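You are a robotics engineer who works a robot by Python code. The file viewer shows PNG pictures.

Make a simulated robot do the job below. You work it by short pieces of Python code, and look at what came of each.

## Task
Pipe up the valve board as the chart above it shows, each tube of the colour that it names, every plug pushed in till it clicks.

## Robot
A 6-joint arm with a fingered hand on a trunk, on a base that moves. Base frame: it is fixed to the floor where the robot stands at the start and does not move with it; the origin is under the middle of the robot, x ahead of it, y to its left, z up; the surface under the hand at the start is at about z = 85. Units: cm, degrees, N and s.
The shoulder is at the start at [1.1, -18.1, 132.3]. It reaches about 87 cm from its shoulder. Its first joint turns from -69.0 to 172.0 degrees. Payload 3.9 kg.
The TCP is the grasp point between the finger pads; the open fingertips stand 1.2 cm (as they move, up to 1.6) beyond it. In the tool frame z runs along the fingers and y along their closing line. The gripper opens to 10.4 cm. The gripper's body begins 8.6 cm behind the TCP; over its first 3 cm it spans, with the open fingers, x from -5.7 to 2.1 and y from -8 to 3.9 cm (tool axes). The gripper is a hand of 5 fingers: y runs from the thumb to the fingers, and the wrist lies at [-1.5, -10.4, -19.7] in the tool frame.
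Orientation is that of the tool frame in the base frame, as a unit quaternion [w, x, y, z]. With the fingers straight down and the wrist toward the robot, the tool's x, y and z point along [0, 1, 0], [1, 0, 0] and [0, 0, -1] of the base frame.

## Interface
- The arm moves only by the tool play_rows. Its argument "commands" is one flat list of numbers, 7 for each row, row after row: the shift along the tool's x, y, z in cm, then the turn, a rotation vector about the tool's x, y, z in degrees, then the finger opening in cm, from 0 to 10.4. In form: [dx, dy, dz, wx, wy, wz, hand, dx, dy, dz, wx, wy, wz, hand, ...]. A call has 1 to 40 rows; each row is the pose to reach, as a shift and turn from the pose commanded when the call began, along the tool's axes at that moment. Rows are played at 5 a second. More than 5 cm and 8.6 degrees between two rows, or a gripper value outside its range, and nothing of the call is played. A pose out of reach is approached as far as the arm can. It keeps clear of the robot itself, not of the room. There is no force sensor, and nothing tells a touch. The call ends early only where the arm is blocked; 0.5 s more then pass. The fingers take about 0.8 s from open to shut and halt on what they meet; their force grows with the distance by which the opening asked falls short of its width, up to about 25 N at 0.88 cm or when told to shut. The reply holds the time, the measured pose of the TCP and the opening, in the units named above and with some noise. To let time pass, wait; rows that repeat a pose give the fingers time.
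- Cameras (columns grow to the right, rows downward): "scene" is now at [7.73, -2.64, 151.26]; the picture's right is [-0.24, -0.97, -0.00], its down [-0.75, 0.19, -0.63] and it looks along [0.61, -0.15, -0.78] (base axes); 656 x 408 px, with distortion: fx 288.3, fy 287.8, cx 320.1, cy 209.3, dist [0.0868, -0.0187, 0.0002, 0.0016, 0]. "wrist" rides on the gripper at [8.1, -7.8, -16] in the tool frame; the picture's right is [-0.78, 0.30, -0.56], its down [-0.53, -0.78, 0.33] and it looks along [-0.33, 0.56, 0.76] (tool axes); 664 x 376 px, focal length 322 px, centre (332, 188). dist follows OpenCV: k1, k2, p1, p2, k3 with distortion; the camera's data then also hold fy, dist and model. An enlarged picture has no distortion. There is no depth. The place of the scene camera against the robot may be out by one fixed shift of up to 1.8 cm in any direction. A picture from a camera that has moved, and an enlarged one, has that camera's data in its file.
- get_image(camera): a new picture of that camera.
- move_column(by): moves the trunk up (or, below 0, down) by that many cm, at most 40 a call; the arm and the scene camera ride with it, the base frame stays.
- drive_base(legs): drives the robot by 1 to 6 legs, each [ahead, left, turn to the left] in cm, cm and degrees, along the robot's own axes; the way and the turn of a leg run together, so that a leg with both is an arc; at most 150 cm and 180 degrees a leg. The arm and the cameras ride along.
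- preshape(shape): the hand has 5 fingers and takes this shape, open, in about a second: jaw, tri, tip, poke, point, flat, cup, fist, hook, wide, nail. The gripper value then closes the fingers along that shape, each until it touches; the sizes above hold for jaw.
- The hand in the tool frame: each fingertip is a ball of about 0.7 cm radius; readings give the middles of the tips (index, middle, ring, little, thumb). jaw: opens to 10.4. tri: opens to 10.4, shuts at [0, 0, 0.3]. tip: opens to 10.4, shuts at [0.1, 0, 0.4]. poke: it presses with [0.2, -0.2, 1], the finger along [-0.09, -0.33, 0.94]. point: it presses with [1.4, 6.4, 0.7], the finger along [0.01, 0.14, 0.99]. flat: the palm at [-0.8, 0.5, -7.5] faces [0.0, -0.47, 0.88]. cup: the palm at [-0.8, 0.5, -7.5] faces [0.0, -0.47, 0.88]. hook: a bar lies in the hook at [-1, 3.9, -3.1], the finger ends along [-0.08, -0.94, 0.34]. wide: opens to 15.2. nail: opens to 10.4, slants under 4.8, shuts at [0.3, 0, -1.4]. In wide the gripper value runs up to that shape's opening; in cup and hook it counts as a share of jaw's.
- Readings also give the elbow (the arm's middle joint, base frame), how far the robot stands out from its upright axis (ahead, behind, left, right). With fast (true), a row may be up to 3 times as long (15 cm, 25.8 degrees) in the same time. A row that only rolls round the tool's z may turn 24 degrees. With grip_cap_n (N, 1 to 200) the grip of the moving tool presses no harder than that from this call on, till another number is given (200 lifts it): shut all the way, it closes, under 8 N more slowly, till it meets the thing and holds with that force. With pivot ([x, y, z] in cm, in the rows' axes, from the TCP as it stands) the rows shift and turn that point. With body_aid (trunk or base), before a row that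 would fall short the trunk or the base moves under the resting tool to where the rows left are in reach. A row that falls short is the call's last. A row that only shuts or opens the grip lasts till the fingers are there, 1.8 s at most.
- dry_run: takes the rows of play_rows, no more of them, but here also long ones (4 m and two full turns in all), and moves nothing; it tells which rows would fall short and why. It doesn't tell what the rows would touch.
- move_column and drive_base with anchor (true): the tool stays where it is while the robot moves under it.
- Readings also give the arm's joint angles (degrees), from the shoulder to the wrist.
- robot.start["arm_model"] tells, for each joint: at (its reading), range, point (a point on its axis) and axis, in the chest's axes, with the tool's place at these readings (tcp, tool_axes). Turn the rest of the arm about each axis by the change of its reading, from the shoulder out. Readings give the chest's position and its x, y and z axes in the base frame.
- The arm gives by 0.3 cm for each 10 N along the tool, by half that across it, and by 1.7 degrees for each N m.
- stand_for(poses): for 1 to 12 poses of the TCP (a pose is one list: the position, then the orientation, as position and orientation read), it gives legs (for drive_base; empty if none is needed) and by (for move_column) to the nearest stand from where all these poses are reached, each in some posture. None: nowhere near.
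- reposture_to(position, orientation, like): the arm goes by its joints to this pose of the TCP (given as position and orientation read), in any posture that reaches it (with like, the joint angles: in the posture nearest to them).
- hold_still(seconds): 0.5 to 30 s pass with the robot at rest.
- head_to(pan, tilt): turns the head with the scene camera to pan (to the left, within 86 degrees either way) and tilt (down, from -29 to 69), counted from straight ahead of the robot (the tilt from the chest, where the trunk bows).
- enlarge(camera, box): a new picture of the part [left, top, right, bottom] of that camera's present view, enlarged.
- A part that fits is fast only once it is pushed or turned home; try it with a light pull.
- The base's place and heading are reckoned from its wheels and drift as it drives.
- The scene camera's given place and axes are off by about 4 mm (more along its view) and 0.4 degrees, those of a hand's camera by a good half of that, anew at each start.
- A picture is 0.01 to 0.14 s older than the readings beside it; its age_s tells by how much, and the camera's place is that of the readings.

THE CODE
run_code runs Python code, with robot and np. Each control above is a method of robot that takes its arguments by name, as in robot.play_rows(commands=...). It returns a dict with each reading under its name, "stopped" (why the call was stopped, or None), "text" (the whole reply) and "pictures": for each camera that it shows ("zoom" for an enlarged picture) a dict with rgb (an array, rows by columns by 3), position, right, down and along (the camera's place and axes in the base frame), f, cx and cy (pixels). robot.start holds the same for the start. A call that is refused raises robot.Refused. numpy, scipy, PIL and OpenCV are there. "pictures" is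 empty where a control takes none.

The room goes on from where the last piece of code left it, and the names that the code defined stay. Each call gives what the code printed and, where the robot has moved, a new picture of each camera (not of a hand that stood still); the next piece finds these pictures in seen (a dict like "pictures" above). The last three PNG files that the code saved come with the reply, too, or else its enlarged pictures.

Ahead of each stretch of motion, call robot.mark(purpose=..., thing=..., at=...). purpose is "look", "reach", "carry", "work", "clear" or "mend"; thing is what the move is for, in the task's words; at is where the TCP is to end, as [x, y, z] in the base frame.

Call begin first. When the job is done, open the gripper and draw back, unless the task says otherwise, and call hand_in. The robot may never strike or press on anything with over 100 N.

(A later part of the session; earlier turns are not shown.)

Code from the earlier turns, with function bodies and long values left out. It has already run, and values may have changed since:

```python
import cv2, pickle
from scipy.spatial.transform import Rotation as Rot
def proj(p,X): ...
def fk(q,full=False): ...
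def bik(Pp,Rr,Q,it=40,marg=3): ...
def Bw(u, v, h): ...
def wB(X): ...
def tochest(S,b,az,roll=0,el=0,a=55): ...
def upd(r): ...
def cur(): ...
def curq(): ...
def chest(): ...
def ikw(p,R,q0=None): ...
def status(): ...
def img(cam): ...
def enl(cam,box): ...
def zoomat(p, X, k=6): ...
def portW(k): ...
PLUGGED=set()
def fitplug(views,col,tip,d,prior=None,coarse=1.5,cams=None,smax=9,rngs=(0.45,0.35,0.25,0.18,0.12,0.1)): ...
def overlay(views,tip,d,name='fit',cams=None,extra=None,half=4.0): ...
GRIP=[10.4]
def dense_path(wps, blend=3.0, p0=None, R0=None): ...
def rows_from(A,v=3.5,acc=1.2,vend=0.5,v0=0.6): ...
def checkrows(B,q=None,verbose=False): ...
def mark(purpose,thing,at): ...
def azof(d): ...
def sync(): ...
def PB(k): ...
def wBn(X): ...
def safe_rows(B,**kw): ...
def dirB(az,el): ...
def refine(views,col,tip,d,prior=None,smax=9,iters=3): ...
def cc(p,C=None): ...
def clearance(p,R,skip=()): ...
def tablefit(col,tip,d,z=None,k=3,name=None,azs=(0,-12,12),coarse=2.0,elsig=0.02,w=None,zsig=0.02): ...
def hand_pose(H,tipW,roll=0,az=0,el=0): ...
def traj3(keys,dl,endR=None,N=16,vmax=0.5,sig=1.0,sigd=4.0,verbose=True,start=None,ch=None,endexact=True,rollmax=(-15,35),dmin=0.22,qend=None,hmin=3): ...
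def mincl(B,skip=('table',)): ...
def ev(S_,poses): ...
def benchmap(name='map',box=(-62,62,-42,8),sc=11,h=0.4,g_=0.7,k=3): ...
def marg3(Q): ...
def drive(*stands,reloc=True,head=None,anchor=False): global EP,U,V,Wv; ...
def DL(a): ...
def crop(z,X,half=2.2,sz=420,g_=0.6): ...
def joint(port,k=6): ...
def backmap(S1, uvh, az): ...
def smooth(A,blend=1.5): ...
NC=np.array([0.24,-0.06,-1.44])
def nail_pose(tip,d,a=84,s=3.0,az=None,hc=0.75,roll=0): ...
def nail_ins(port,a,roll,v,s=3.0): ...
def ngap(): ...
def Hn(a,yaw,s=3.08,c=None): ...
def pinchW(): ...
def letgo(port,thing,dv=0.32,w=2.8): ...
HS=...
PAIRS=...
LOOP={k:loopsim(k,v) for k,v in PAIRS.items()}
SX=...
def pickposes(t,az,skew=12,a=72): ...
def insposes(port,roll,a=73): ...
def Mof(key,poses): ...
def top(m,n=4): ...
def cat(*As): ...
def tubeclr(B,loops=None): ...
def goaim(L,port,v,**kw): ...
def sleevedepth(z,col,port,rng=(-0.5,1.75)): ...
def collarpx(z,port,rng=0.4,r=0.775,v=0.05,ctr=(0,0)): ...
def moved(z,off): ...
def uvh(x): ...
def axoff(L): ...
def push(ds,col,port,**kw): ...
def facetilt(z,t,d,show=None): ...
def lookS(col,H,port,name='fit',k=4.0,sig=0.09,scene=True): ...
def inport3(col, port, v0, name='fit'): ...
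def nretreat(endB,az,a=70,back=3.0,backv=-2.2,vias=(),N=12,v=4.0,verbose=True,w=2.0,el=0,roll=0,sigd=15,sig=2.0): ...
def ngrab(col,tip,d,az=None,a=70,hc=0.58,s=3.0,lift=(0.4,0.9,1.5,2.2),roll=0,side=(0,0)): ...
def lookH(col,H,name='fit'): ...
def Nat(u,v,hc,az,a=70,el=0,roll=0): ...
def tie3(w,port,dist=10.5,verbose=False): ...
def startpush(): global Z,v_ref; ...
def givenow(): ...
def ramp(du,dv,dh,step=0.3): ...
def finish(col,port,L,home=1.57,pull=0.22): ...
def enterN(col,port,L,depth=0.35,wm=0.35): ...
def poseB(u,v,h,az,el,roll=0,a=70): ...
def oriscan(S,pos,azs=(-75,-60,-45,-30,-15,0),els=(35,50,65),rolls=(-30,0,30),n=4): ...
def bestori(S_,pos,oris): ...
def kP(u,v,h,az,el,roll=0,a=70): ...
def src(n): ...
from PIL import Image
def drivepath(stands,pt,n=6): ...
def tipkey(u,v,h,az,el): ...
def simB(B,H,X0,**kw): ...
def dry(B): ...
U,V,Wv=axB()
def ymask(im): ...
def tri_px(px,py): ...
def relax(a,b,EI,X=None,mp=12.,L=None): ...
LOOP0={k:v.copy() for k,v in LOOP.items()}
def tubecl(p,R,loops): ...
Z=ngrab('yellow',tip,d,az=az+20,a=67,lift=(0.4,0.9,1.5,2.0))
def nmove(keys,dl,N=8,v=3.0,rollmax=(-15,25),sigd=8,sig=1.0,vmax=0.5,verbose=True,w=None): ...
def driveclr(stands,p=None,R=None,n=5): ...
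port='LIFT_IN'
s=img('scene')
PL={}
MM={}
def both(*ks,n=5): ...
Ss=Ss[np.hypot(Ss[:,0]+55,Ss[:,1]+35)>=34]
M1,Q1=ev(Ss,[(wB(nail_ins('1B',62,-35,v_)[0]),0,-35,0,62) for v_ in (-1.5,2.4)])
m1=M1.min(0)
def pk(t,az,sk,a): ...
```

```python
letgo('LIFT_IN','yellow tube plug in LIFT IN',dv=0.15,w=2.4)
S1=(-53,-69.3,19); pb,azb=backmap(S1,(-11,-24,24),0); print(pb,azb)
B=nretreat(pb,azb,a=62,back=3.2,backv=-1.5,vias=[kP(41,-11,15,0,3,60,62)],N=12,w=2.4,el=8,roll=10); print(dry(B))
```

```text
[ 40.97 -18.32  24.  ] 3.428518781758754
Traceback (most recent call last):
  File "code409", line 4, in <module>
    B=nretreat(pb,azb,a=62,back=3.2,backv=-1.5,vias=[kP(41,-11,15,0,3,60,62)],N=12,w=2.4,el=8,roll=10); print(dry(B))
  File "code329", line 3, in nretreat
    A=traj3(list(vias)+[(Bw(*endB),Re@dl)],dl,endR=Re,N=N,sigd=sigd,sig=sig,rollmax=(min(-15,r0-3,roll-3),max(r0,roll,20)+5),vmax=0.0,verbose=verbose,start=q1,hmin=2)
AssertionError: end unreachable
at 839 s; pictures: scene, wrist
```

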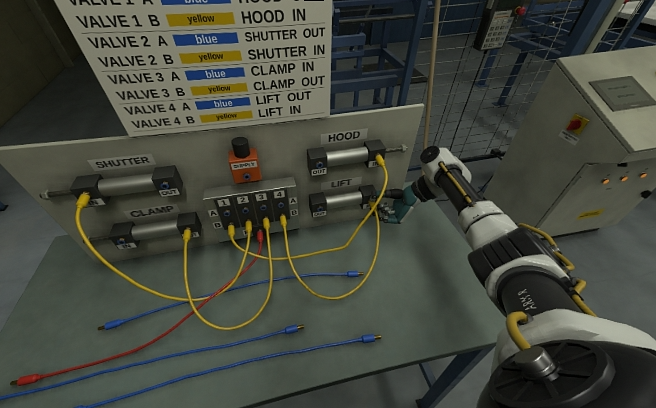

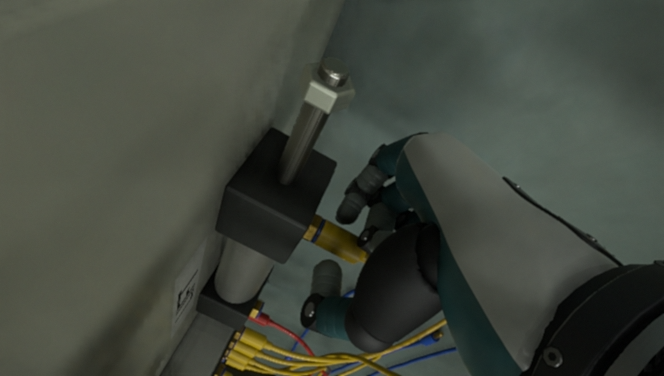

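```python
def tubeinfo(p,R):
    loops=[a for a,b in PAIRS.items() if a in PLUGGED and b in PLUGGED]; X=wBn(p+HS[:,:3]@R.T); o=[]
    for k in loops:
        T=np.vstack([LOOP[k][2:-2],0.5*(LOOP[k]+LOOP0[k])[2:-2]]); D=np.linalg.norm(X[:,None]-T[None],axis=2)-HS[:,3:4]-0.3; i,j=np.unravel_index(D.argmin(),D.shape); o.append((round(float(D[i,j]),1),k,int(i-27),T[j].round(0).astype(int).tolist()))
    return sorted(o)
for a_ in (58,62):
  for r_ in (-25,-30,-35,-40):
    p_,R_=hand_pose(Hn(a_,0,s=3.2,c=NC),portW('1B')+1.6*V,roll=r_); print(a_,r_,clearance(p_,R_,skip=('port1B',))[0],tubeinfo(p_,R_)[:3])
def nback(keys,a=70,back=3.0,backv=-2.0,N=12,v=4.0,w=None,sigd=12,sig=1.5,rollmax=None,verbose=True,vmax=0.5):
    p,R=cur(); p1=p-back*R[:,2]+backv*V; A0=dense_path([(p1,R,GRIP[0])],blend=0); q1,_=ikw(p1,R,curq()); r0=np.degrees(np.arcsin(-R[2,1]))
    A=traj3(list(keys),DL(a),N=N,sigd=sigd,sig=sig,rollmax=rollmax or (min(-15,r0-3),max(r0,20)+5),vmax=vmax,verbose=verbose,start=q1,hmin=2,endexact=False)
    A=smooth(cat(A0,A)); B=rows_from(A,v=v,vend=0.6); B[:,7]=GRIP[0]
    if w is not None and abs(w-GRIP[0])>0.3: B[4:,7]=w
    print(len(B),checkrows(B),mincl(B[3:]),'tubes',tubeclr(B),dry(B)); return B
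B=nback([kP(41,-11,15,0,3,60,62),kP(42,-22,22,0,20,20,62)],a=62,back=3.2,backv=-1.5)
print(driveclr([S1],B[-1,:3],Rot.from_quat(B[-1,3:7]).as_matrix(),n=8))
```

```text
58 -25 (0.5, 'port2B', 5) [(0.1, '1B', 12, [-7, -4, 12]), (0.9, '2B', 11, [-30, -14, 18]), (2.8, '3B', 9, [-18, -6, 12])]
58 -30 (0.8, 'port2B', 5) [(-0.2, '2B', 11, [-29, -15, 16]), (0.1, '1B', 12, [-7, -4, 12]), (2.0, '3B', 9, [-18, -8, 11])]
58 -35 (1.1, 'port2B', 5) [(-1.2, '2B', 11, [-29, -15, 16]), (0.2, '1B', 12, [-7, -4, 12]), (1.1, '3B', 9, [-18, -8, 11])]
58 -40 (1.4, 'port2B', 5) [(-2.0, '2B', 11, [-28, -16, 15]), (0.2, '1B', 12, [-7, -4, 12]), (0.2, '3B', 9, [-18, -8, 11])]
62 -25 (0.2, 'SHUT', 'cam') [(0.3, '1B', 12, [-7, -4, 12]), (1.0, '2B', 11, [-30, -13, 20]), (2.9, '3B', 9, [-18, -6, 12])]
62 -30 (0.4, 'SHUT', 'cam') [(-0.1, '2B', 11, [-30, -14, 18]), (0.3, '1B', 12, [-7, -4, 12]), (2.1, '3B', 9, [-18, -6, 12])]
62 -35 (1.1, 'port2B', 5) [(-1.0, '2B', 11, [-29, -12, 16]), (0.3, '1B', 12, [-7, -4, 12]), (1.3, '3B', 9, [-18, -6, 12])]
62 -40 (1.4, 'port2B', 5) [(-2.1, '2B', 11, [-29, -12, 15]), (0.3, '1B', 12, [-7, -4, 12]), (0.5, '3B', 9, [-18, -8, 11])]
[34. -3. 13.] az 13 el 1 roll 80 [ 19.  56.  55.  96. -78.  91.] det -0.63
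[36. -6. 13.] az 8 el 1 roll 86 [ 14.  59.  47. 114. -80.  86.] det -0.54
[39. -9. 14.] az 4 el 3 roll 77 [ 10.  61.  41. 129. -84.  81.] det -0.47
[ 40. -12.  15.] az 3 el 5 roll 70 [  5.  62.  37. 140. -89.  76.] det -0.43
[ 41. -15.  17.] az 6 el 10 roll 65 [  1.  64.  36. 148. -95.  70.] det -0.43
[ 41. -18.  19.] az 11 el 14 roll 63 [  -2.   66.   36.  152. -100.   64.] det -0.42
[ 42. -20.  20.] az 18 el 17 roll 65 [  -6.   69.   38.  152. -103.   59.] det -0.41
11 {'margin': 11.7, 'maxstep': 11.7, 'arm_clear': 18.1, 'q': array([  -6.,   69.,   38.,  152., -103.,   59.])} (4.3, 'portLIFT_IN', 4) tubes [0.9, 2.0, 3.5, 4.2, 5.6, 7.3, 8.8, 10.6, 12.1, 13.1, 13.7] ok
[([35.4, -20.7], (15.6, 'portLIFT_IN'), 10.1), ([28.9, -21.5], (15.8, 'portLIFT_IN'), 7.9), ([22.4, -22.3], (14.5, 'portHOOD_IN'), 6.5), ([15.9, -23.1], (13.1, 'portHOOD_IN'), 6.5), ([9.4, -23.8], (13.4, 'portHOOD_IN'), 4.6), ([2.9, -24.4], (15.9, 'portHOOD_IN'), 5.3), ([-3.6, -25.0], (18.1, 'port4B'), 8.2), ([-10.2, -25.6], (17.2, 'port4B'), 10.8)]
at 839 s; pictures: scene, wrist
```

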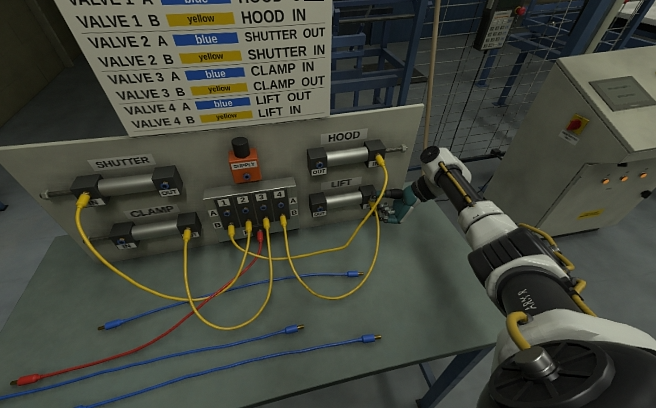

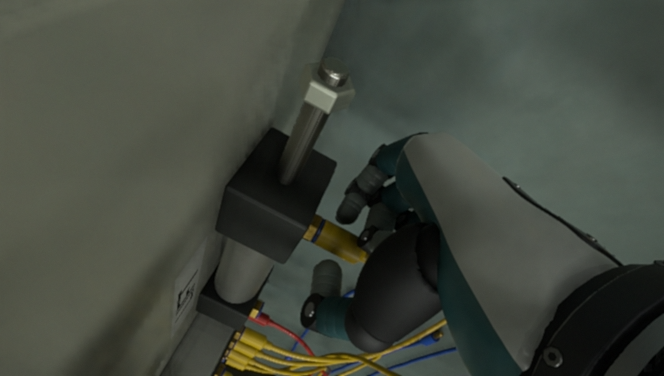

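```python
SS=np.array([(*S1,134.8)])
for ps in [poseB(-7,-3,12,0,0,-30,60),poseB(-8,-8,17,0,5,-25,60),poseB(-9,-18,25,-5,15,-20,60),poseB(-9,-23,26,-10,20,-15,60),poseB(-9,-23,26,-10,25,0,60)]:
    M,Q=ev(SS,[ps]); print(ps[0].round(0),ps[1:4],M.ravel().round(0),Q[0,0].round(0))
def fkW(q):
    c,C=chest(); p,R=fk(np.array(q,float)); return c+C@p,C@R
def nbackq(vias,qe,a=70,back=3.0,backv=-2.0,N=14,v=4.0,w=None,sigd=15,sig=2.0,rollmax=None,verbose=True,vmax=0.5):
    p,R=cur(); p1=p-back*R[:,2]+backv*V; A0=dense_path([(p1,R,GRIP[0])],blend=0) if back else None; q1,_=ikw(p1,R,curq()); r0=np.degrees(np.arcsin(-R[2,1])); pe,Re=fkW(qe); r1=np.degrees(np.arcsin(-Re[2,1]))
    A=traj3(list(vias)+[(pe,Re@DL(a))],DL(a),endR=Re,qend=qe,N=N,sigd=sigd,sig=sig,rollmax=rollmax or (min(-15,r0-3,r1-3),max(r0,r1,20)+5),vmax=vmax,verbose=verbose,start=q1,hmin=2)
    A=smooth(cat(A0,A) if back else A); B=rows_from(A,v=v,vend=0.6); B[:,7]=GRIP[0]
    if w is not None and abs(w-GRIP[0])>0.3: B[4:,7]=w
    print(len(B),checkrows(B),mincl(B[3:]),'tubes',tubeclr(B),dry(B)); return B
M,Q=ev(SS,[poseB(-9,-23,26,-10,20,-15,60)]); qe=Q[0,0]
B=nbackq([kP(41,-12,15,0,3,50,62)],qe,a=62,back=3.2,backv=-1.5,N=16)
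print(driveclr([S1],B[-1,:3],Rot.from_quat(B[-1,3:7]).as_matrix(),n=8))
```

```text
[-6. -2. 11.] (0, -30, 0) [35.] [ 24.  28.  47. -51. -62. 125.]
[-7. -7. 16.] (0, -25, 5) [40.] [  8.  34.  77. -36. -75. 121.]
[ -8. -17.  24.] (-5, -20, 15) [17.] [-18.  55. 112. -19. -98. 143.]
[ -8. -22.  25.] (-10, -15, 20) [-52.] [ -39.   76.  126.   -1. -109.  172.]
[ -9. -22.  25.] (-10, 0, 25) [-56.] [ -39.   73.  129.    0. -104.  172.]
Traceback (most recent call last):
  File "code411", line 14, in <module>
    B=nbackq([kP(41,-12,15,0,3,50,62)],qe,a=62,back=3.2,backv=-1.5,N=16)
  File "code411", line 9, in nbackq
    A=traj3(list(vias)+[(pe,Re@DL(a))],DL(a),endR=Re,qend=qe,N=N,sigd=sigd,sig=sig,rollmax=rollmax or (min(-15,r0-3,r1-3),max(r0,r1,20)+5),vmax=vmax,verbose=verbose,start=q1,hmin=2)
AssertionError: end unreachable
at 839 s; pictures: none, as the robot has not moved
```

```python
cand=[(u,v,h,az_,el,ro) for u in (-20,-14,-8) for v in (-21,-24) for h in (22,27) for az_ in (0,10,20) for el in (10,20,30) for ro in (-20,-10,0,10)]
T=[tochest(SS[0],*poseB(*c,60)) for c in cand]; Q,e=bik(np.array([t[0] for t in T]),np.array([t[1] for t in T]),np.tile([-10,50,105,-20,-90,135.],(len(T),1)),it=40,marg=0); m=np.where(e<0.1,marg3(Q),-99)
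for i in np.argsort(-m)[:12]: print(cand[i],m[i].round(0),Q[i].round(0))
```

```text
(-20, -21, 22, 0, 30, -20) 29.0 [-14.  22. 112. -57. -83. 141.]
(-20, -24, 22, 0, 30, -20) 27.0 [-20.  21. 117. -58. -84. 142.]
(-20, -21, 22, 10, 30, -20) 27.0 [-22.  29. 116. -52. -76. 145.]
(-20, -21, 22, 0, 20, -20) 27.0 [-12.  22. 115. -51. -88. 128.]
(-20, -21, 22, 0, 30, -10) 26.0 [-18.  27. 118. -45. -83. 145.]
(-20, -21, 27, 0, 30, -20) 25.0 [-12.  25. 119. -53. -89. 134.]
(-20, -21, 22, 10, 20, -20) 25.0 [-20.  30. 119. -44. -82. 132.]
(-20, -24, 22, 0, 20, -20) 24.0 [-17.  22. 120. -52. -90. 129.]
(-20, -24, 22, 10, 30, -20) 24.0 [-28.  30. 120. -53. -78. 148.]
(-14, -21, 22, 0, 20, -20) 24.0 [-21.  40. 115. -36. -91. 142.]
(-20, -21, 22, 0, 20, -10) 23.0 [-15.  28. 121. -37. -90. 133.]
(-20, -21, 22, 10, 10, -20) 23.0 [-16.  30. 121. -38. -89. 119.]
at 839 s; pictures: none, as the robot has not moved
```

```python
def qfor(S,ps,seed=(-10,50,105,-20,-90,135.)):
    T=tochest(S,*ps); Q,e=bik(T[0][None],T[1][None],np.array([seed],float),it=50,marg=0); assert e[0]<0.1; return Q[0]
qe=qfor(SS[0],poseB(-15,-24,25,0,24,-15,60)); print(qe.round(0),marg3(qe[None]))
B=nbackq([kP(41,-12,15,0,3,50,62),kP(40,-19,20,0,14,20,62)],qe,a=62,back=3.2,backv=-1.5,N=16)
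print(driveclr([S1],B[-1,:3],Rot.from_quat(B[-1,3:7]).as_matrix(),n=8))
```

```text
[-33.  54. 128. -28. -99. 157.] [1.79]
[34. -3. 13.] az 13 el 1 roll 80 [ 19.  56.  55.  96. -78.  91.] det -0.63
[37. -7. 11.] az 10 el -9 roll 61 [  4.  62.  75.  84. -74. 109.] det -0.59
[38. -8. 13.] az 8 el -11 roll 40 [ -4.  67.  92.  64. -77. 124.] det -0.41
[ 39. -10.  14.] az 4 el -10 roll 21 [-11.  66. 104.  42. -84. 135.] det -0.28
[ 40. -12.  15.] az 0 el -4 roll 7 [-17.  62. 113.  21. -91. 143.] det -0.23
[ 40. -15.  16.] az -2 el 4 roll -2 [-22.  56. 119.   3. -97. 148.] det -0.22
[ 40. -17.  18.] az -3 el 12 roll -7 [-27.  52. 123. -11. -99. 151.] det -0.22
[ 39. -18.  21.] az -2 el 20 roll -10 [-30.  51. 125. -21. -99. 154.] det -0.22
[ 38. -18.  24.] az 3 el 26 roll -13 [-33.  54. 128. -28. -99. 157.] det -0.17
19 {'margin': 14.6, 'maxstep': 11.6, 'arm_clear': 25.4, 'q': array([-33.,  54., 128., -28., -99., 157.])} (3.2, 'HOODrod', 'cam') tubes [0.9, 2.1, 3.0, 3.7, 4.0, 4.2, 4.6, 5.1, 5.7, 6.0, 5.7, 6.1, 7.0, 7.8, 8.5, 8.8, 8.9, 8.8, 8.8] ok
[([31.9, -18.6], (15.0, 'portHOOD_IN'), 7.6), ([25.4, -19.4], (16.5, 'portHOOD_IN'), 8.7), ([18.9, -20.2], (19.5, 'portHOOD_IN'), 10.9), ([12.4, -20.9], (20.5, 'port4B'), 14.0), ([5.9, -21.6], (21.1, 'port3B'), 16.4), ([-0.6, -22.2], (21.6, 'port1B'), 17.5), ([-7.1, -22.8], (22.1, 'port1B'), 17.8), ([-13.6, -23.3], (22.2, 'portCLAMP_OUT'), 14.7)]
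at 839 s; pictures: scene, wrist
```

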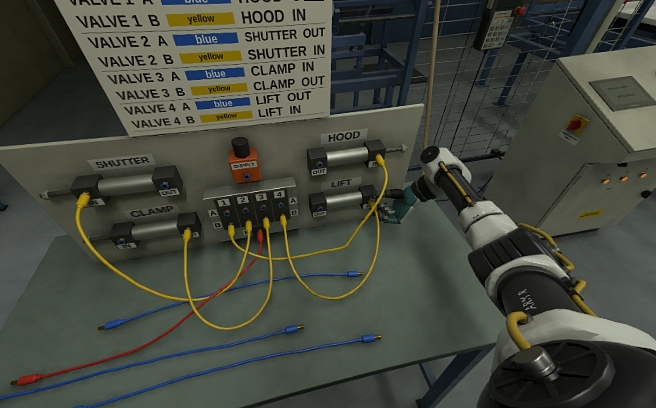

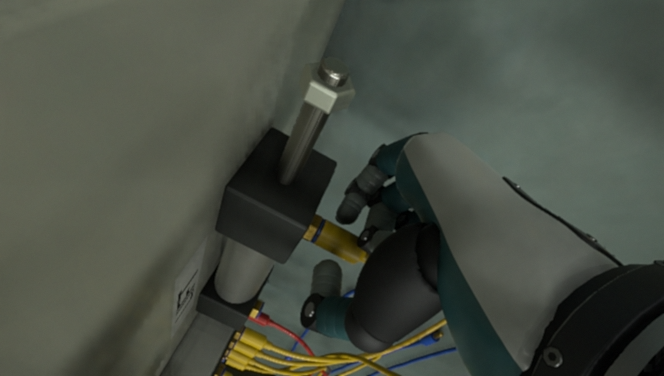

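```python
qe=qfor(SS[0],poseB(-17,-22,24,0,25,-18,60)); print(qe.round(0),marg3(qe[None]))
B=nbackq([kP(41,-12,15,0,3,50,62),kP(39,-17,20,0,14,20,62)],qe,a=62,back=3.2,backv=-1.5,N=16,verbose=False)
dc=driveclr([S1],B[-1,:3],Rot.from_quat(B[-1,3:7]).as_matrix(),n=8); print(dc)
assert min(o[2] for o in dc)>4 and min(tubeclr(B[2:]))>2.5 and mincl(B[3:])[0]>2.5
mark('clear','yellow tube plug in LIFT IN',B[-1,:3]); r=safe_rows(B); assert not r.get('stopped')
s=img('scene'); ims=[crop(zoomat(s,portW(k)-1.0*V,6),portW(k)-1.0*V,half=2.6,sz=400) for k in ('LIFT_IN','4B','1B')]; Image.fromarray(np.hstack(ims)).save('a.png')
```

```text
[-20.  34. 120. -43. -91. 140.] [23.65]
19 {'margin': 18.4, 'maxstep': 13.0, 'arm_clear': 25.4, 'q': array([-20.,  34., 120., -43., -91., 140.])} (3.4, 'HOODrod', 'cam') tubes [0.9, 2.1, 3.0, 3.8, 4.0, 4.3, 4.7, 5.1, 5.7, 6.0, 5.7, 6.3, 6.5, 7.0, 6.9, 6.6, 6.2, 5.9, 5.8] ok
[([29.9, -16.7], (13.4, 'portHOOD_IN'), 5.3), ([23.4, -17.5], (15.4, 'portHOOD_IN'), 7.1), ([16.9, -18.2], (18.2, 'port4B'), 10.0), ([10.5, -18.9], (18.1, 'port4B'), 13.3), ([4.0, -19.6], (18.7, 'port2B'), 14.6), ([-2.5, -20.2], (19.2, 'port1B'), 15.7), ([-9.0, -20.8], (19.6, 'portCLAMP_OUT'), 15.5), ([-15.5, -21.3], (19.9, 'portCLAMP_OUT'), 11.8)]
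19 rows; err uvh [ 0.15 -0.34 -0.03] ang 0.4 w 2.48 tcp [ 36.47 -16.19  22.87]
at 844 s; pictures: scene, wrist, a.png
```

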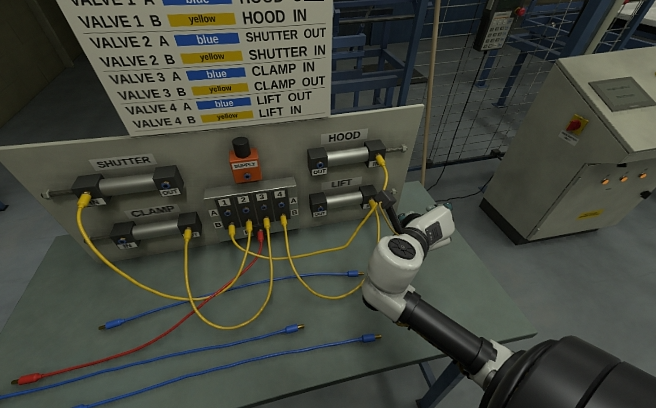

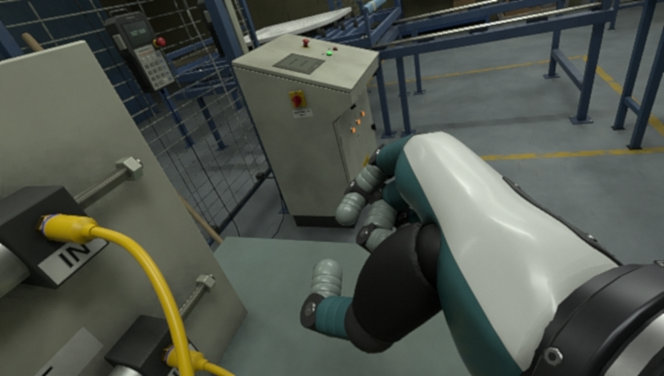

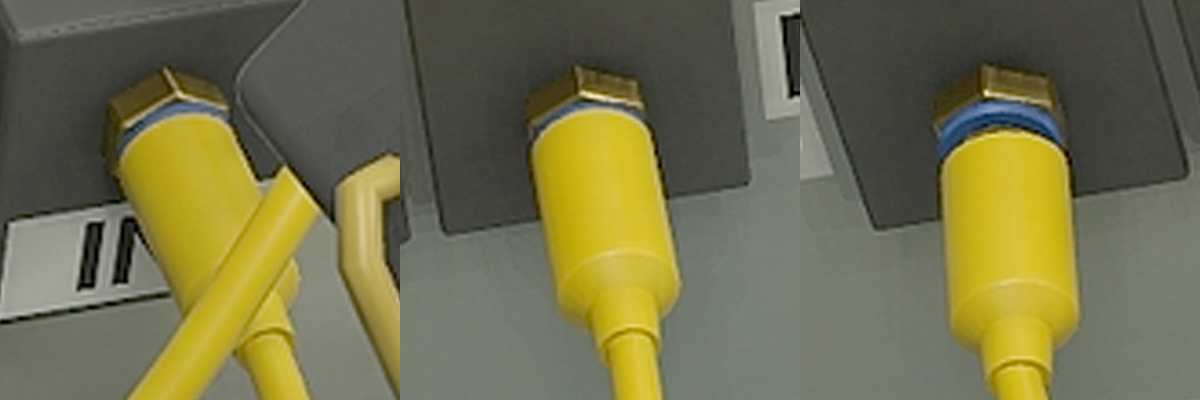

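```python
w=sync(); z=zoomat(w,portW('HOOD_IN')-0.8*V,6); Image.fromarray((255*(crop(z,portW('HOOD_IN')-0.8*V,half=2.2,sz=500)/255.)**0.7).astype(np.uint8)).save('a.png')
mark('mend','yellow tube plug in VALVE 1 B, drawn out by the tug',Bw(-15.5,-21.3,23)); drive(S1,head=(-45,42)); status()
```

```text
shift [ 0.1  -0.14] -0.04 n 9 res 0.02
stand [-52.88 -69.46  18.37 134.93]
t 848.4 tcp B [-15.48 -21.12  22.92] q [-19.9  34.7 120.7 -42.2 -91.7 140.1] w 2.48 stand [-52.88 -69.46  18.37 134.93]
at 848 s; pictures: scene, wrist, a.png
```

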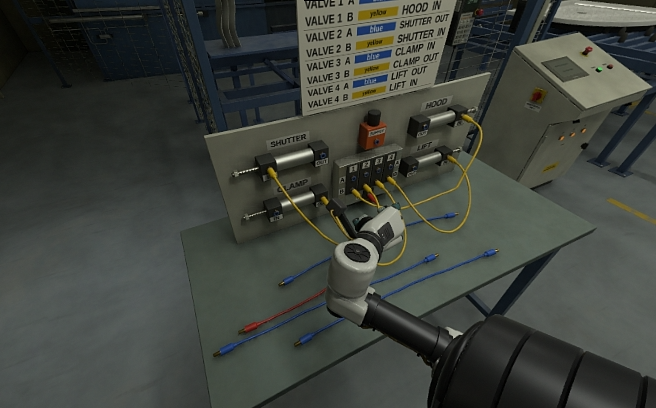

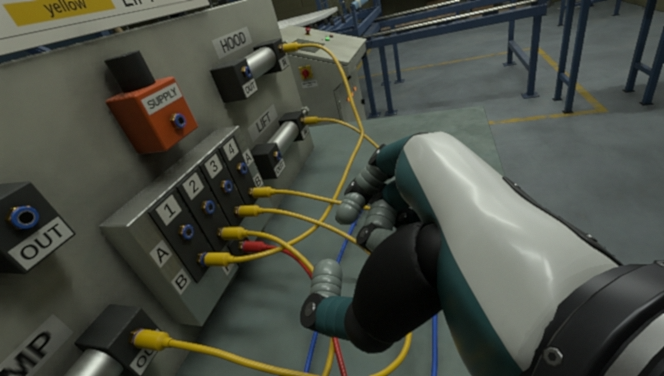

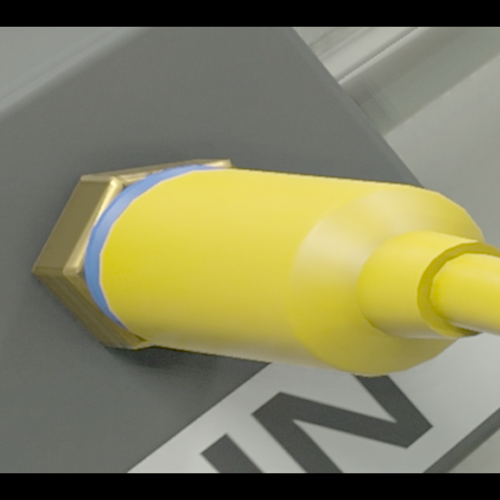

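```python
port='1B'; AR,RR=59,-29
pg,Rg=hand_pose(Hn(AR,0,s=3.2,c=NC),portW(port)+1.15*V,roll=RR)
up=Rg@np.array([np.cos(np.radians(AR)),0,-np.sin(np.radians(AR))])   # normal to the plug axis
ph=pg+2.3*up; pp=pg+4.5*up-2.5*V
A=traj3([kP(-12,-12,20,0,8,-25,AR),(pp,Rg@DL(AR))],DL(AR),endR=Rg,N=10,sigd=10,sig=1.5,rollmax=(-35,10),vmax=2.0,hmin=2)
A=smooth(cat(A,dense_path([(ph,Rg,0)],blend=0,p0=A[-1,:3],R0=Rg))); B=rows_from(A,v=3.2,vend=0.3); B[:,7]=GRIP[0]
print(len(B),checkrows(B),mincl(B),dry(B))
for b in B[::2]: print(wB(b[:3]).round(1),tubeinfo(b[:3],Rot.from_quat(b[3:7]).as_matrix())[:2])
print(clearance(ph,Rg),clearance(pg,Rg,skip=('port1B',)),clearance(pg+0.5*V,Rg,skip=('port1B',)))
```

```text
[-15. -21.  23.] az -1 el 24 roll -16 [-20.  36. 120. -41. -91. 141.] det -0.46
[-14. -18.  21.] az 0 el 19 roll -21 [-13.  34. 110. -43. -88. 134.] det -0.65
[-13. -14.  20.] az 0 el 14 roll -25 [ -5.  32. 100. -44. -84. 128.] det -0.87
[-11. -11.  18.] az 0 el 9 roll -28 [  3.  30.  88. -45. -80. 123.] det -1.06
[-10.  -7.  17.] az 0 el 4 roll -29 [ 11.  29.  76. -46. -75. 120.] det -1.2
[-8. -4. 15.] az 0 el 0 roll -29 [ 19.  28.  63. -46. -70. 117.] det -1.23
10 {'margin': 24.5, 'maxstep': 9.7, 'arm_clear': 21.8, 'q': array([ 25.,  27.,  50., -50., -63., 122.])} (1.2, 'port1B', 0) ok
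[-15.  -20.1  22.5] [(11.2, '2B', 1, [-28, -16, 15]), (15.4, '3B', 1, [-18, -12, 9])]
[-13.1 -15.4  20.5] [(9.9, '2B', 2, [-28, -16, 15]), (10.8, '3B', 1, [-18, -10, 10])]
[-10.8 -10.1  18.1] [(4.7, '2B', 11, [-30, -13, 20]), (6.2, '3B', 1, [-18, -8, 11])]
[-8.7 -5.  15.3] [(0.3, '2B', 11, [-30, -13, 20]), (3.9, '3B', 1, [-17, -4, 12])]
[-7.5 -2.  13.2] [(-0.5, '2B', 11, [-30, -13, 20]), (2.2, '1B', 0, [-7, -2, 12])]
[(1.2, 'port1B', 0), (1.4, 'port1A', 4)] [(0.8, 'port2B', 5), (1.6, 'SHUT', 'cam')] [(0.8, 'port2B', 5), (1.2, 'SHUT', 'cam')]
at 848 s; pictures: scene, wrist
```

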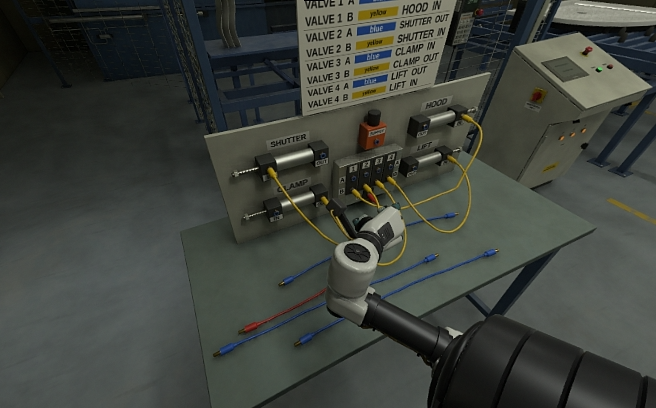

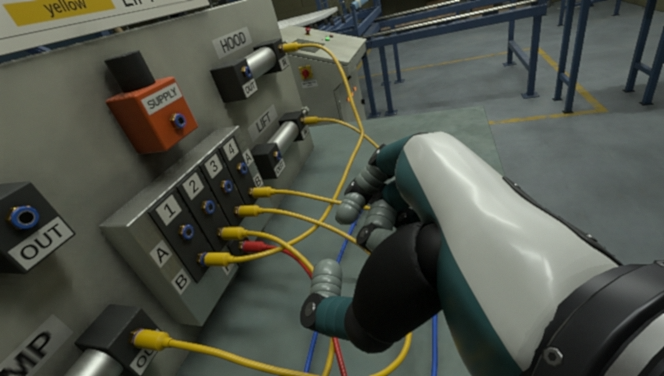

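```python
def armpts(q):
    c,C=chest(); _,_,pts,axs=fk(np.array(q,float),True); return wBn(c+np.array(pts)@C.T),np.array([[ (C@a)@U,(C@a)@V,(C@a)[2]] for a in axs])
P_,A_=armpts(curq()); print(P_.round(1),A_.round(2))
s=img('scene'); z=enl('scene',[230.,140.,470.,340.]); im=z['rgb'].copy()
for i in (3,4,5):
    x=proj(cc(z),Bw(*P_[i])); cv2.circle(im,tuple(int(t) for t in x),5,(255,0,255),2); cv2.putText(im,str(i),tuple(int(t)+6 for t in x),0,0.6,(255,0,255),2)
for Y,col in ((LOOP['2B'],(255,0,255)),(LOOP0['2B'],(0,255,255))): cv2.polylines(im,[np.array([proj(cc(z),Bw(*x)) for x in Y]).astype(np.int32)],False,col,1)
Image.fromarray(im).resize((im.shape[1]*2,im.shape[0]*2)).save('a.png')
qg,_=ikw(pg,Rg,np.array([25,27,50,-50,-63,122.])); print(armpts(qg)[0].round(1),armpts(qg)[1].round(2))
```

```text
[[-42.7 -64.8  49.9]
 [-36.1 -62.6  49.9]
 [-16.2 -62.7  23.3]
 [-20.6 -53.7  21.8]
 [-30.9 -36.6  29.8]
 [-26.5 -33.5  28.4]] [[ 0.95  0.32  0.  ]
 [ 0.3  -0.89  0.34]
 [ 0.72  0.45  0.54]
 [-0.58  0.81  0.1 ]
 [ 0.27  0.07  0.96]
 [ 0.79  0.56 -0.26]]
[[-42.7 -64.8  49.9]
 [-36.1 -62.6  49.9]
 [-26.6 -42.9  24.9]
 [-25.  -34.4  19.6]
 [-23.1 -13.   19.8]
 [-18.4 -10.7  18.1]] [[ 0.95  0.32  0.  ]
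 [ 0.29 -0.85 -0.44]
 [ 0.91  0.09  0.41]
 [ 0.03  0.96 -0.27]
 [ 0.21  0.26  0.94]
 [ 0.86  0.41 -0.31]]
at 848 s; pictures: a.png
```

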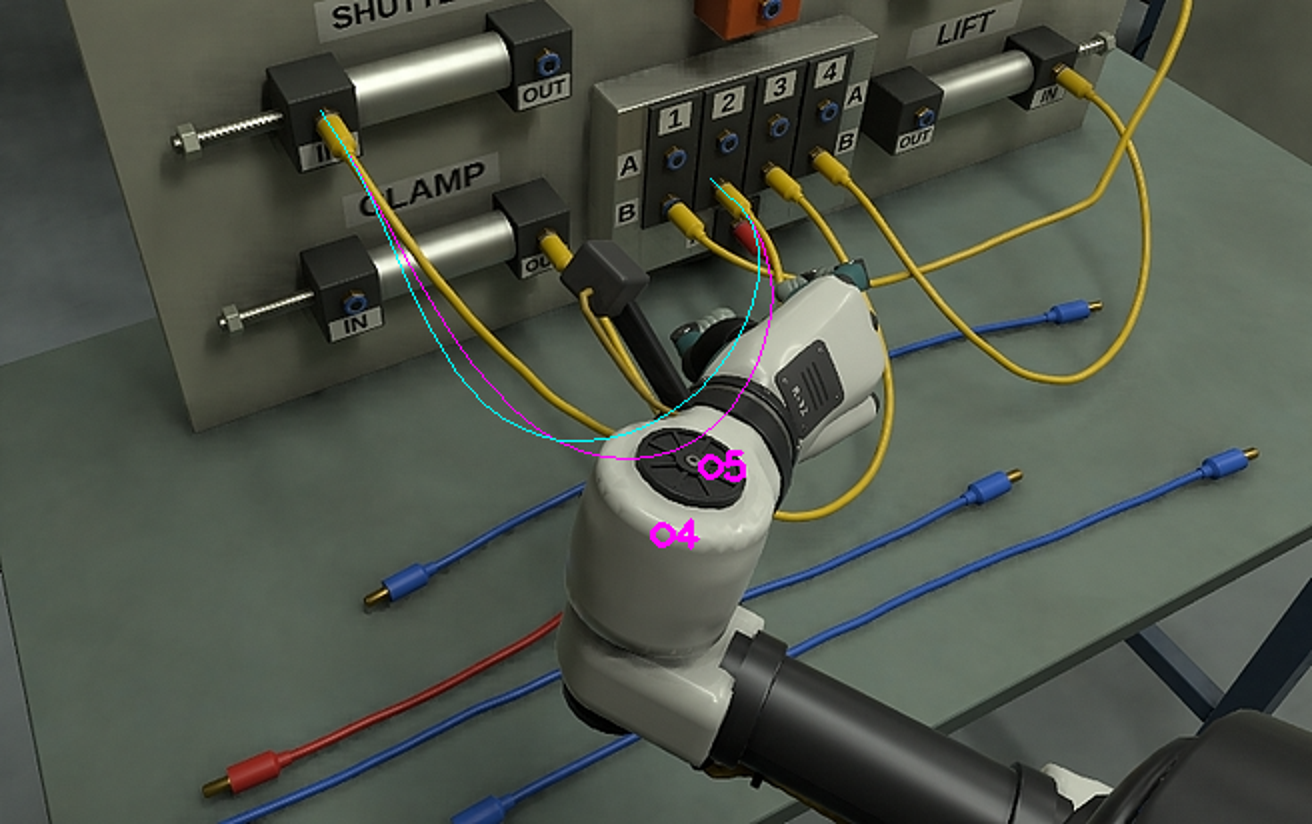

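```python
B1B=B.copy(); mark('mend','yellow tube plug in VALVE 1 B, drawn out by the tug',pg); r=safe_rows(B); print(r.get('stopped'))
w=sync(); off,tw=tie3(w,port); print(uvh(off),tw); z=moved(zoomat(w,portW(port)-1.5*V-off,4),off); print(sleevedepth(z,'yellow',port))
X=portW(port); pr=lambda t,d:[((t-0.6*d-X)@U)/0.04,(t-0.6*d-X)[2]/0.04,(d@U)/0.05,d[2]/0.05]
t_,d_,_=fitplug([z],'yellow',X+1.15*V,V,prior=pr,coarse=0.25,smax=4.6,rngs=(.3,.22,.15,.1)); t_,d_,info=refine([z],'yellow',t_,d_,pr,iters=2,smax=4.6); overlay([z],t_,d_,'fit',half=4.0); print(wB(t_)-PB(port),azof(d_),np.degrees(np.arcsin(d_[2])),ngap())
z=enl('scene',[230.,140.,430.,280.]); Image.fromarray(z['rgb']).save('a.png')
```

```text
10 rows; err uvh [-0.01  0.   -0.13] ang 0.23 w 2.48 tcp [-7.3  -1.51 12.63]
None
[0. 0. 0.] []
(1.32, 0.45)
[-0.02  1.14 -0.01] 0.5171096549575452 0.7610576232975093 [ 3.86 -0.05 -1.39 -1.52  0.19  0.19]
at 851 s; pictures: scene, wrist, fit.png, a.png
```

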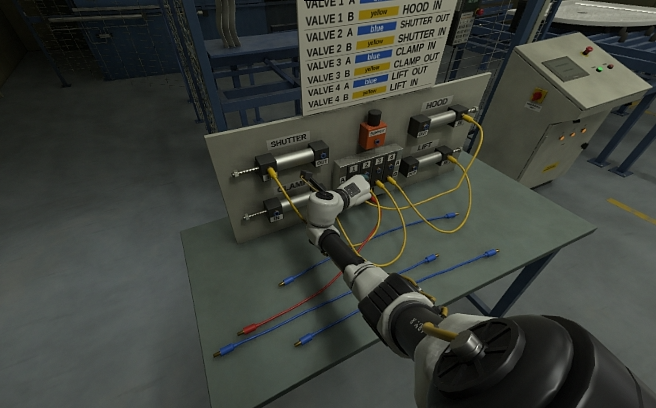

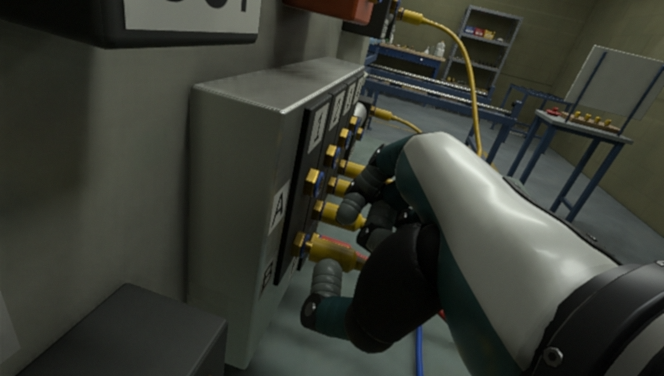

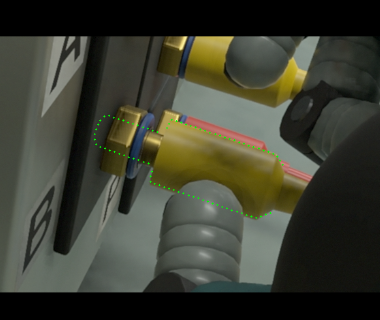

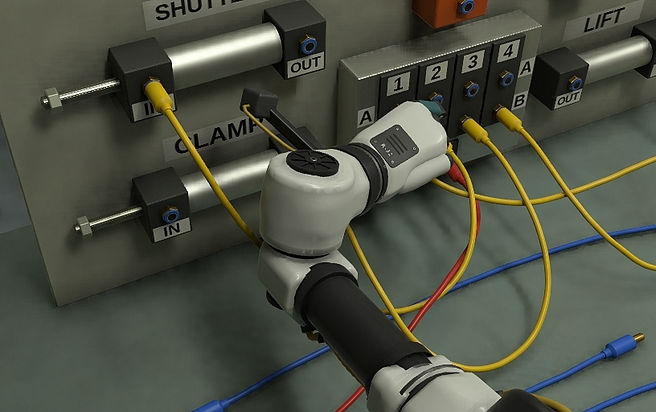

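```python
p,R=cur(); dd=(pg-0.05*up-0.1*V)-p; d1=R.T@dd
upd(robot.play_rows(commands=[float(x) for s_,w_ in ((0.4,GRIP[0]),(0.8,GRIP[0]),(1,GRIP[0]),(1,0)) for x in [*(d1*s_),0,0,0,w_]],grip_cap_n=6)); GRIP[0]=0
L=inport3('yellow',port,1.15); print(ngap(),'s',(L['H'][0]-pinchW()[1])@L['H'][1])
```

```text
depth 1.04 az 2.1 el 1.7 a 61.5 pts 39 face -5.1 70 pinch [ 0.14 -2.1  -0.2 ]
[ 2.56 -0.18 -1.32 -1.48  0.39  0.34] s 3.1946548845422034
at 854 s; pictures: scene, wrist, fit.png
```

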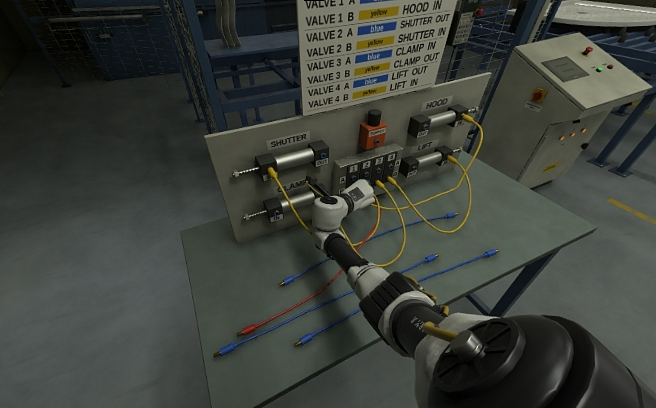

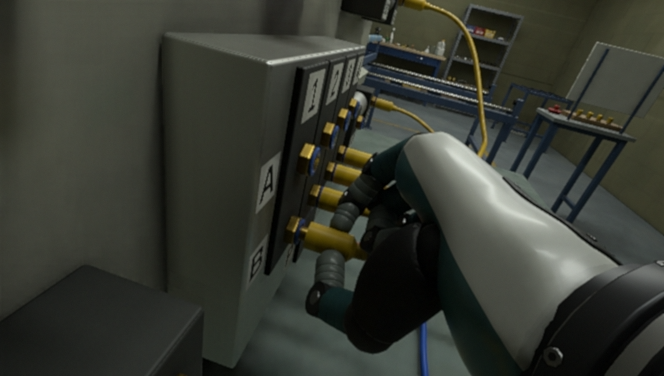

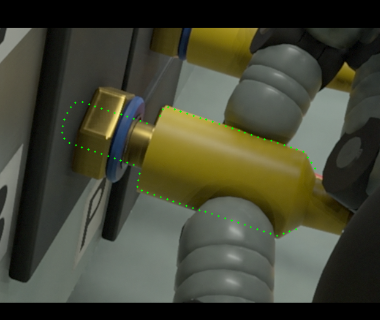

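```python
startpush(); v=push([(-0.11,0.1,0.1),(-0.11,0.4,0.1),(-0.11,0.7,0.1),(-0.11,0.95,0.1),(-0.11,1.15,0.1)],'yellow',port,grip_cap_n=25); print(givenow()); L=inport3('yellow',port,1.5)
```

```text
t 855.5 depth (1.29, 0.53) off [0. 0. 0.] 0 cmd 1.15 moved 0.54 pinch [ 0.14 -1.76 -0.16] [ 2.47 -0.09 -1.21 -1.59  0.35  0.03]
0.6118342503143228
   depth 1.31 az 3.7 el 1.5 a 62.3 pts 32 face -2.9 73 pinch [ 0.32 -1.7  -0.28]
at 855 s; pictures: scene, wrist, a.png, fit.png
```

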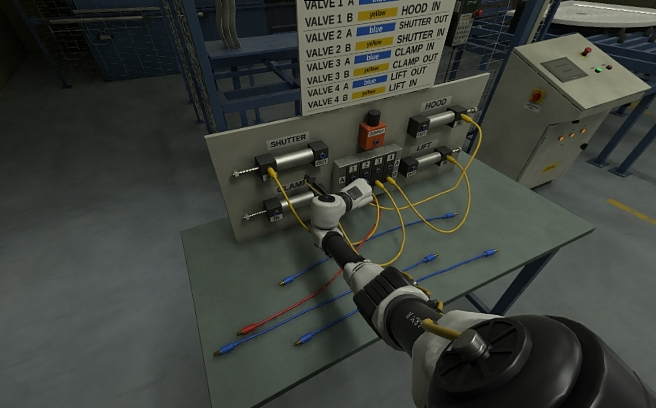

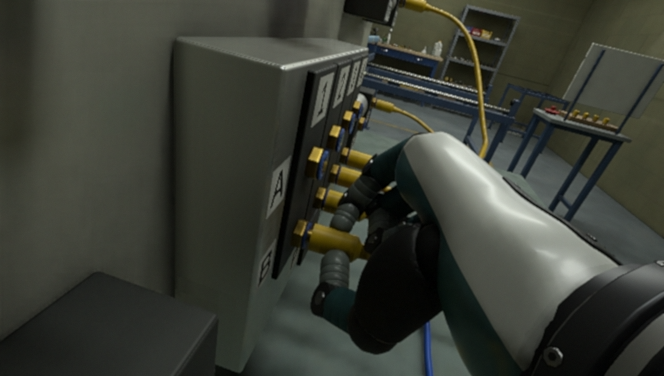

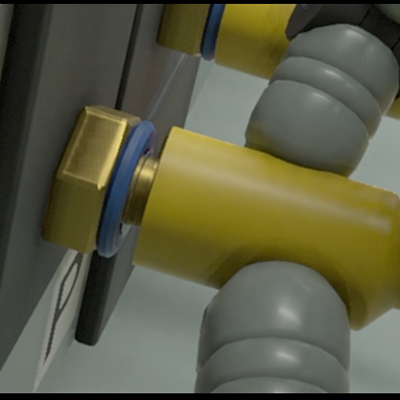

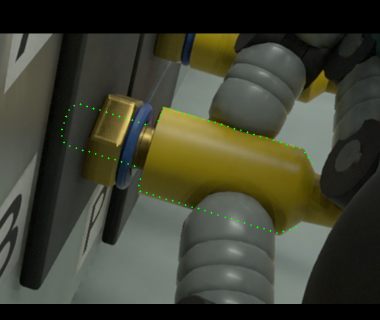

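```python
v=push([(-0.2,0.0,0.11),(-0.3,0.15,0.16),(-0.3,0.33,0.16)],'yellow',port); print(givenow()); L=inport3('yellow',port,1.5)
```

```text
t 856.4 depth (1.54, 0.54) off [0.   0.13 0.03] 1 cmd 1.48 moved 0.64 pinch [ 0.03 -1.53  0.08] [ 2.47 -0.09 -1.21 -1.59  0.35  0.03]
0.8435328288900461
   depth 1.54 az 2.8 el 0.3 a 61.0 pts 29 face -3.9 73 pinch [ 0.21 -1.48 -0.05]
at 856 s; pictures: scene, wrist, a.png, fit.png
```

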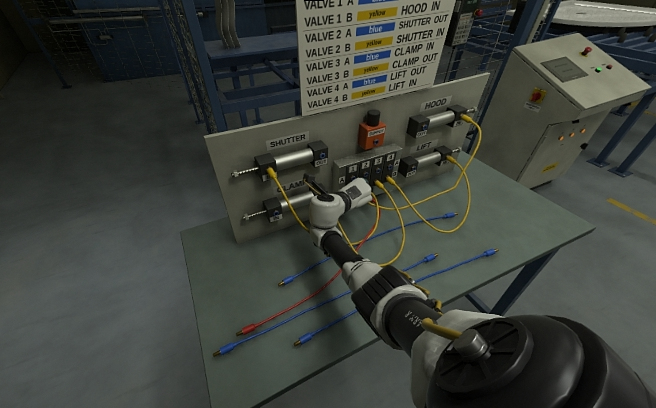

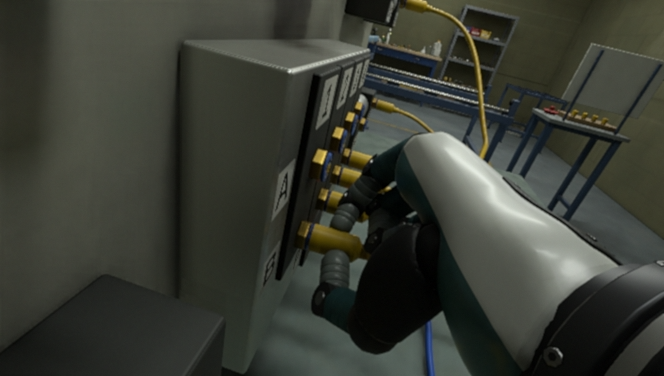

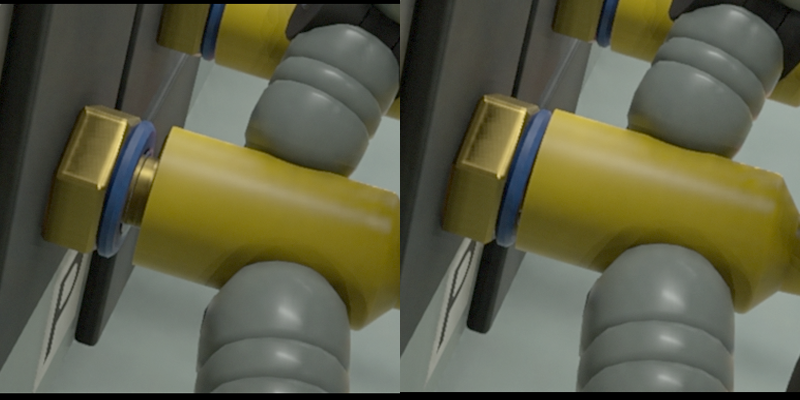

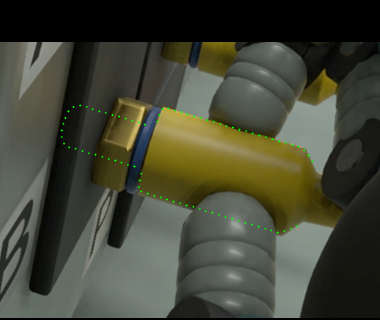

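```python
g_=givenow()+0.28; v=push([(0.08,-g_/3,-0.05),(0.17,-2*g_/3,-0.1),(0.25,-g_,-0.15)],'yellow',port); print('pull give',givenow())
```

```text
t 857.4 depth (1.37, 0.54) off [0. 0. 0.] 0 cmd 0.36 moved 0.44 pinch [ 0.03 -1.78  0.12] [ 2.47 -0.14 -1.35 -1.54  0.44  0.19]
pull give -0.0825350334754964
at 857 s; pictures: scene, wrist, a.png
```

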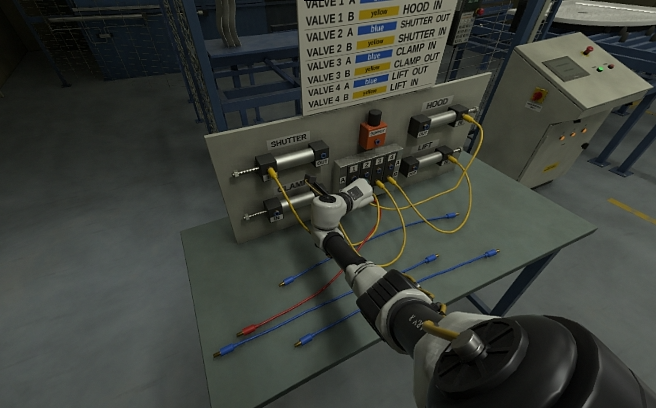

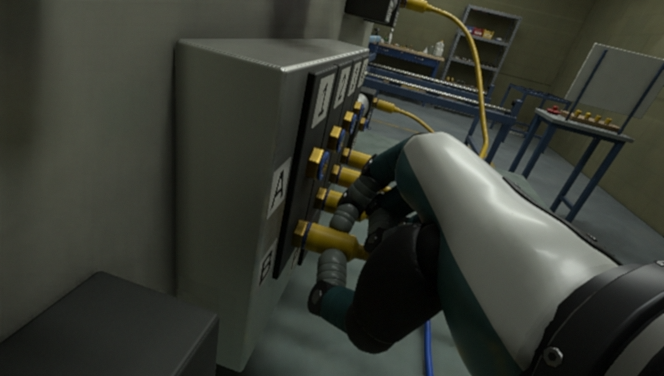

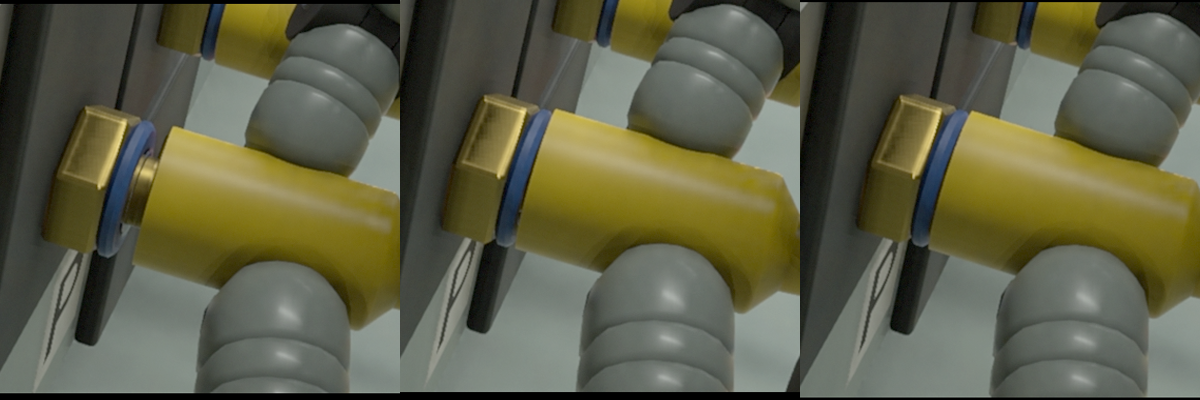

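```python
v=push([(0.02,-0.2,-0.02)],'yellow',port); print('pull give',givenow())
```

```text
t 857.9 depth (1.4, 0.54) off [0. 0. 0.] 0 cmd 0.16 moved 0.41 pinch [-0.15 -1.74  0.09] [ 2.46 -0.13 -1.35 -1.52  0.44  0.34]
pull give -0.25137921664235413
at 858 s; pictures: scene, wrist, a.png
```

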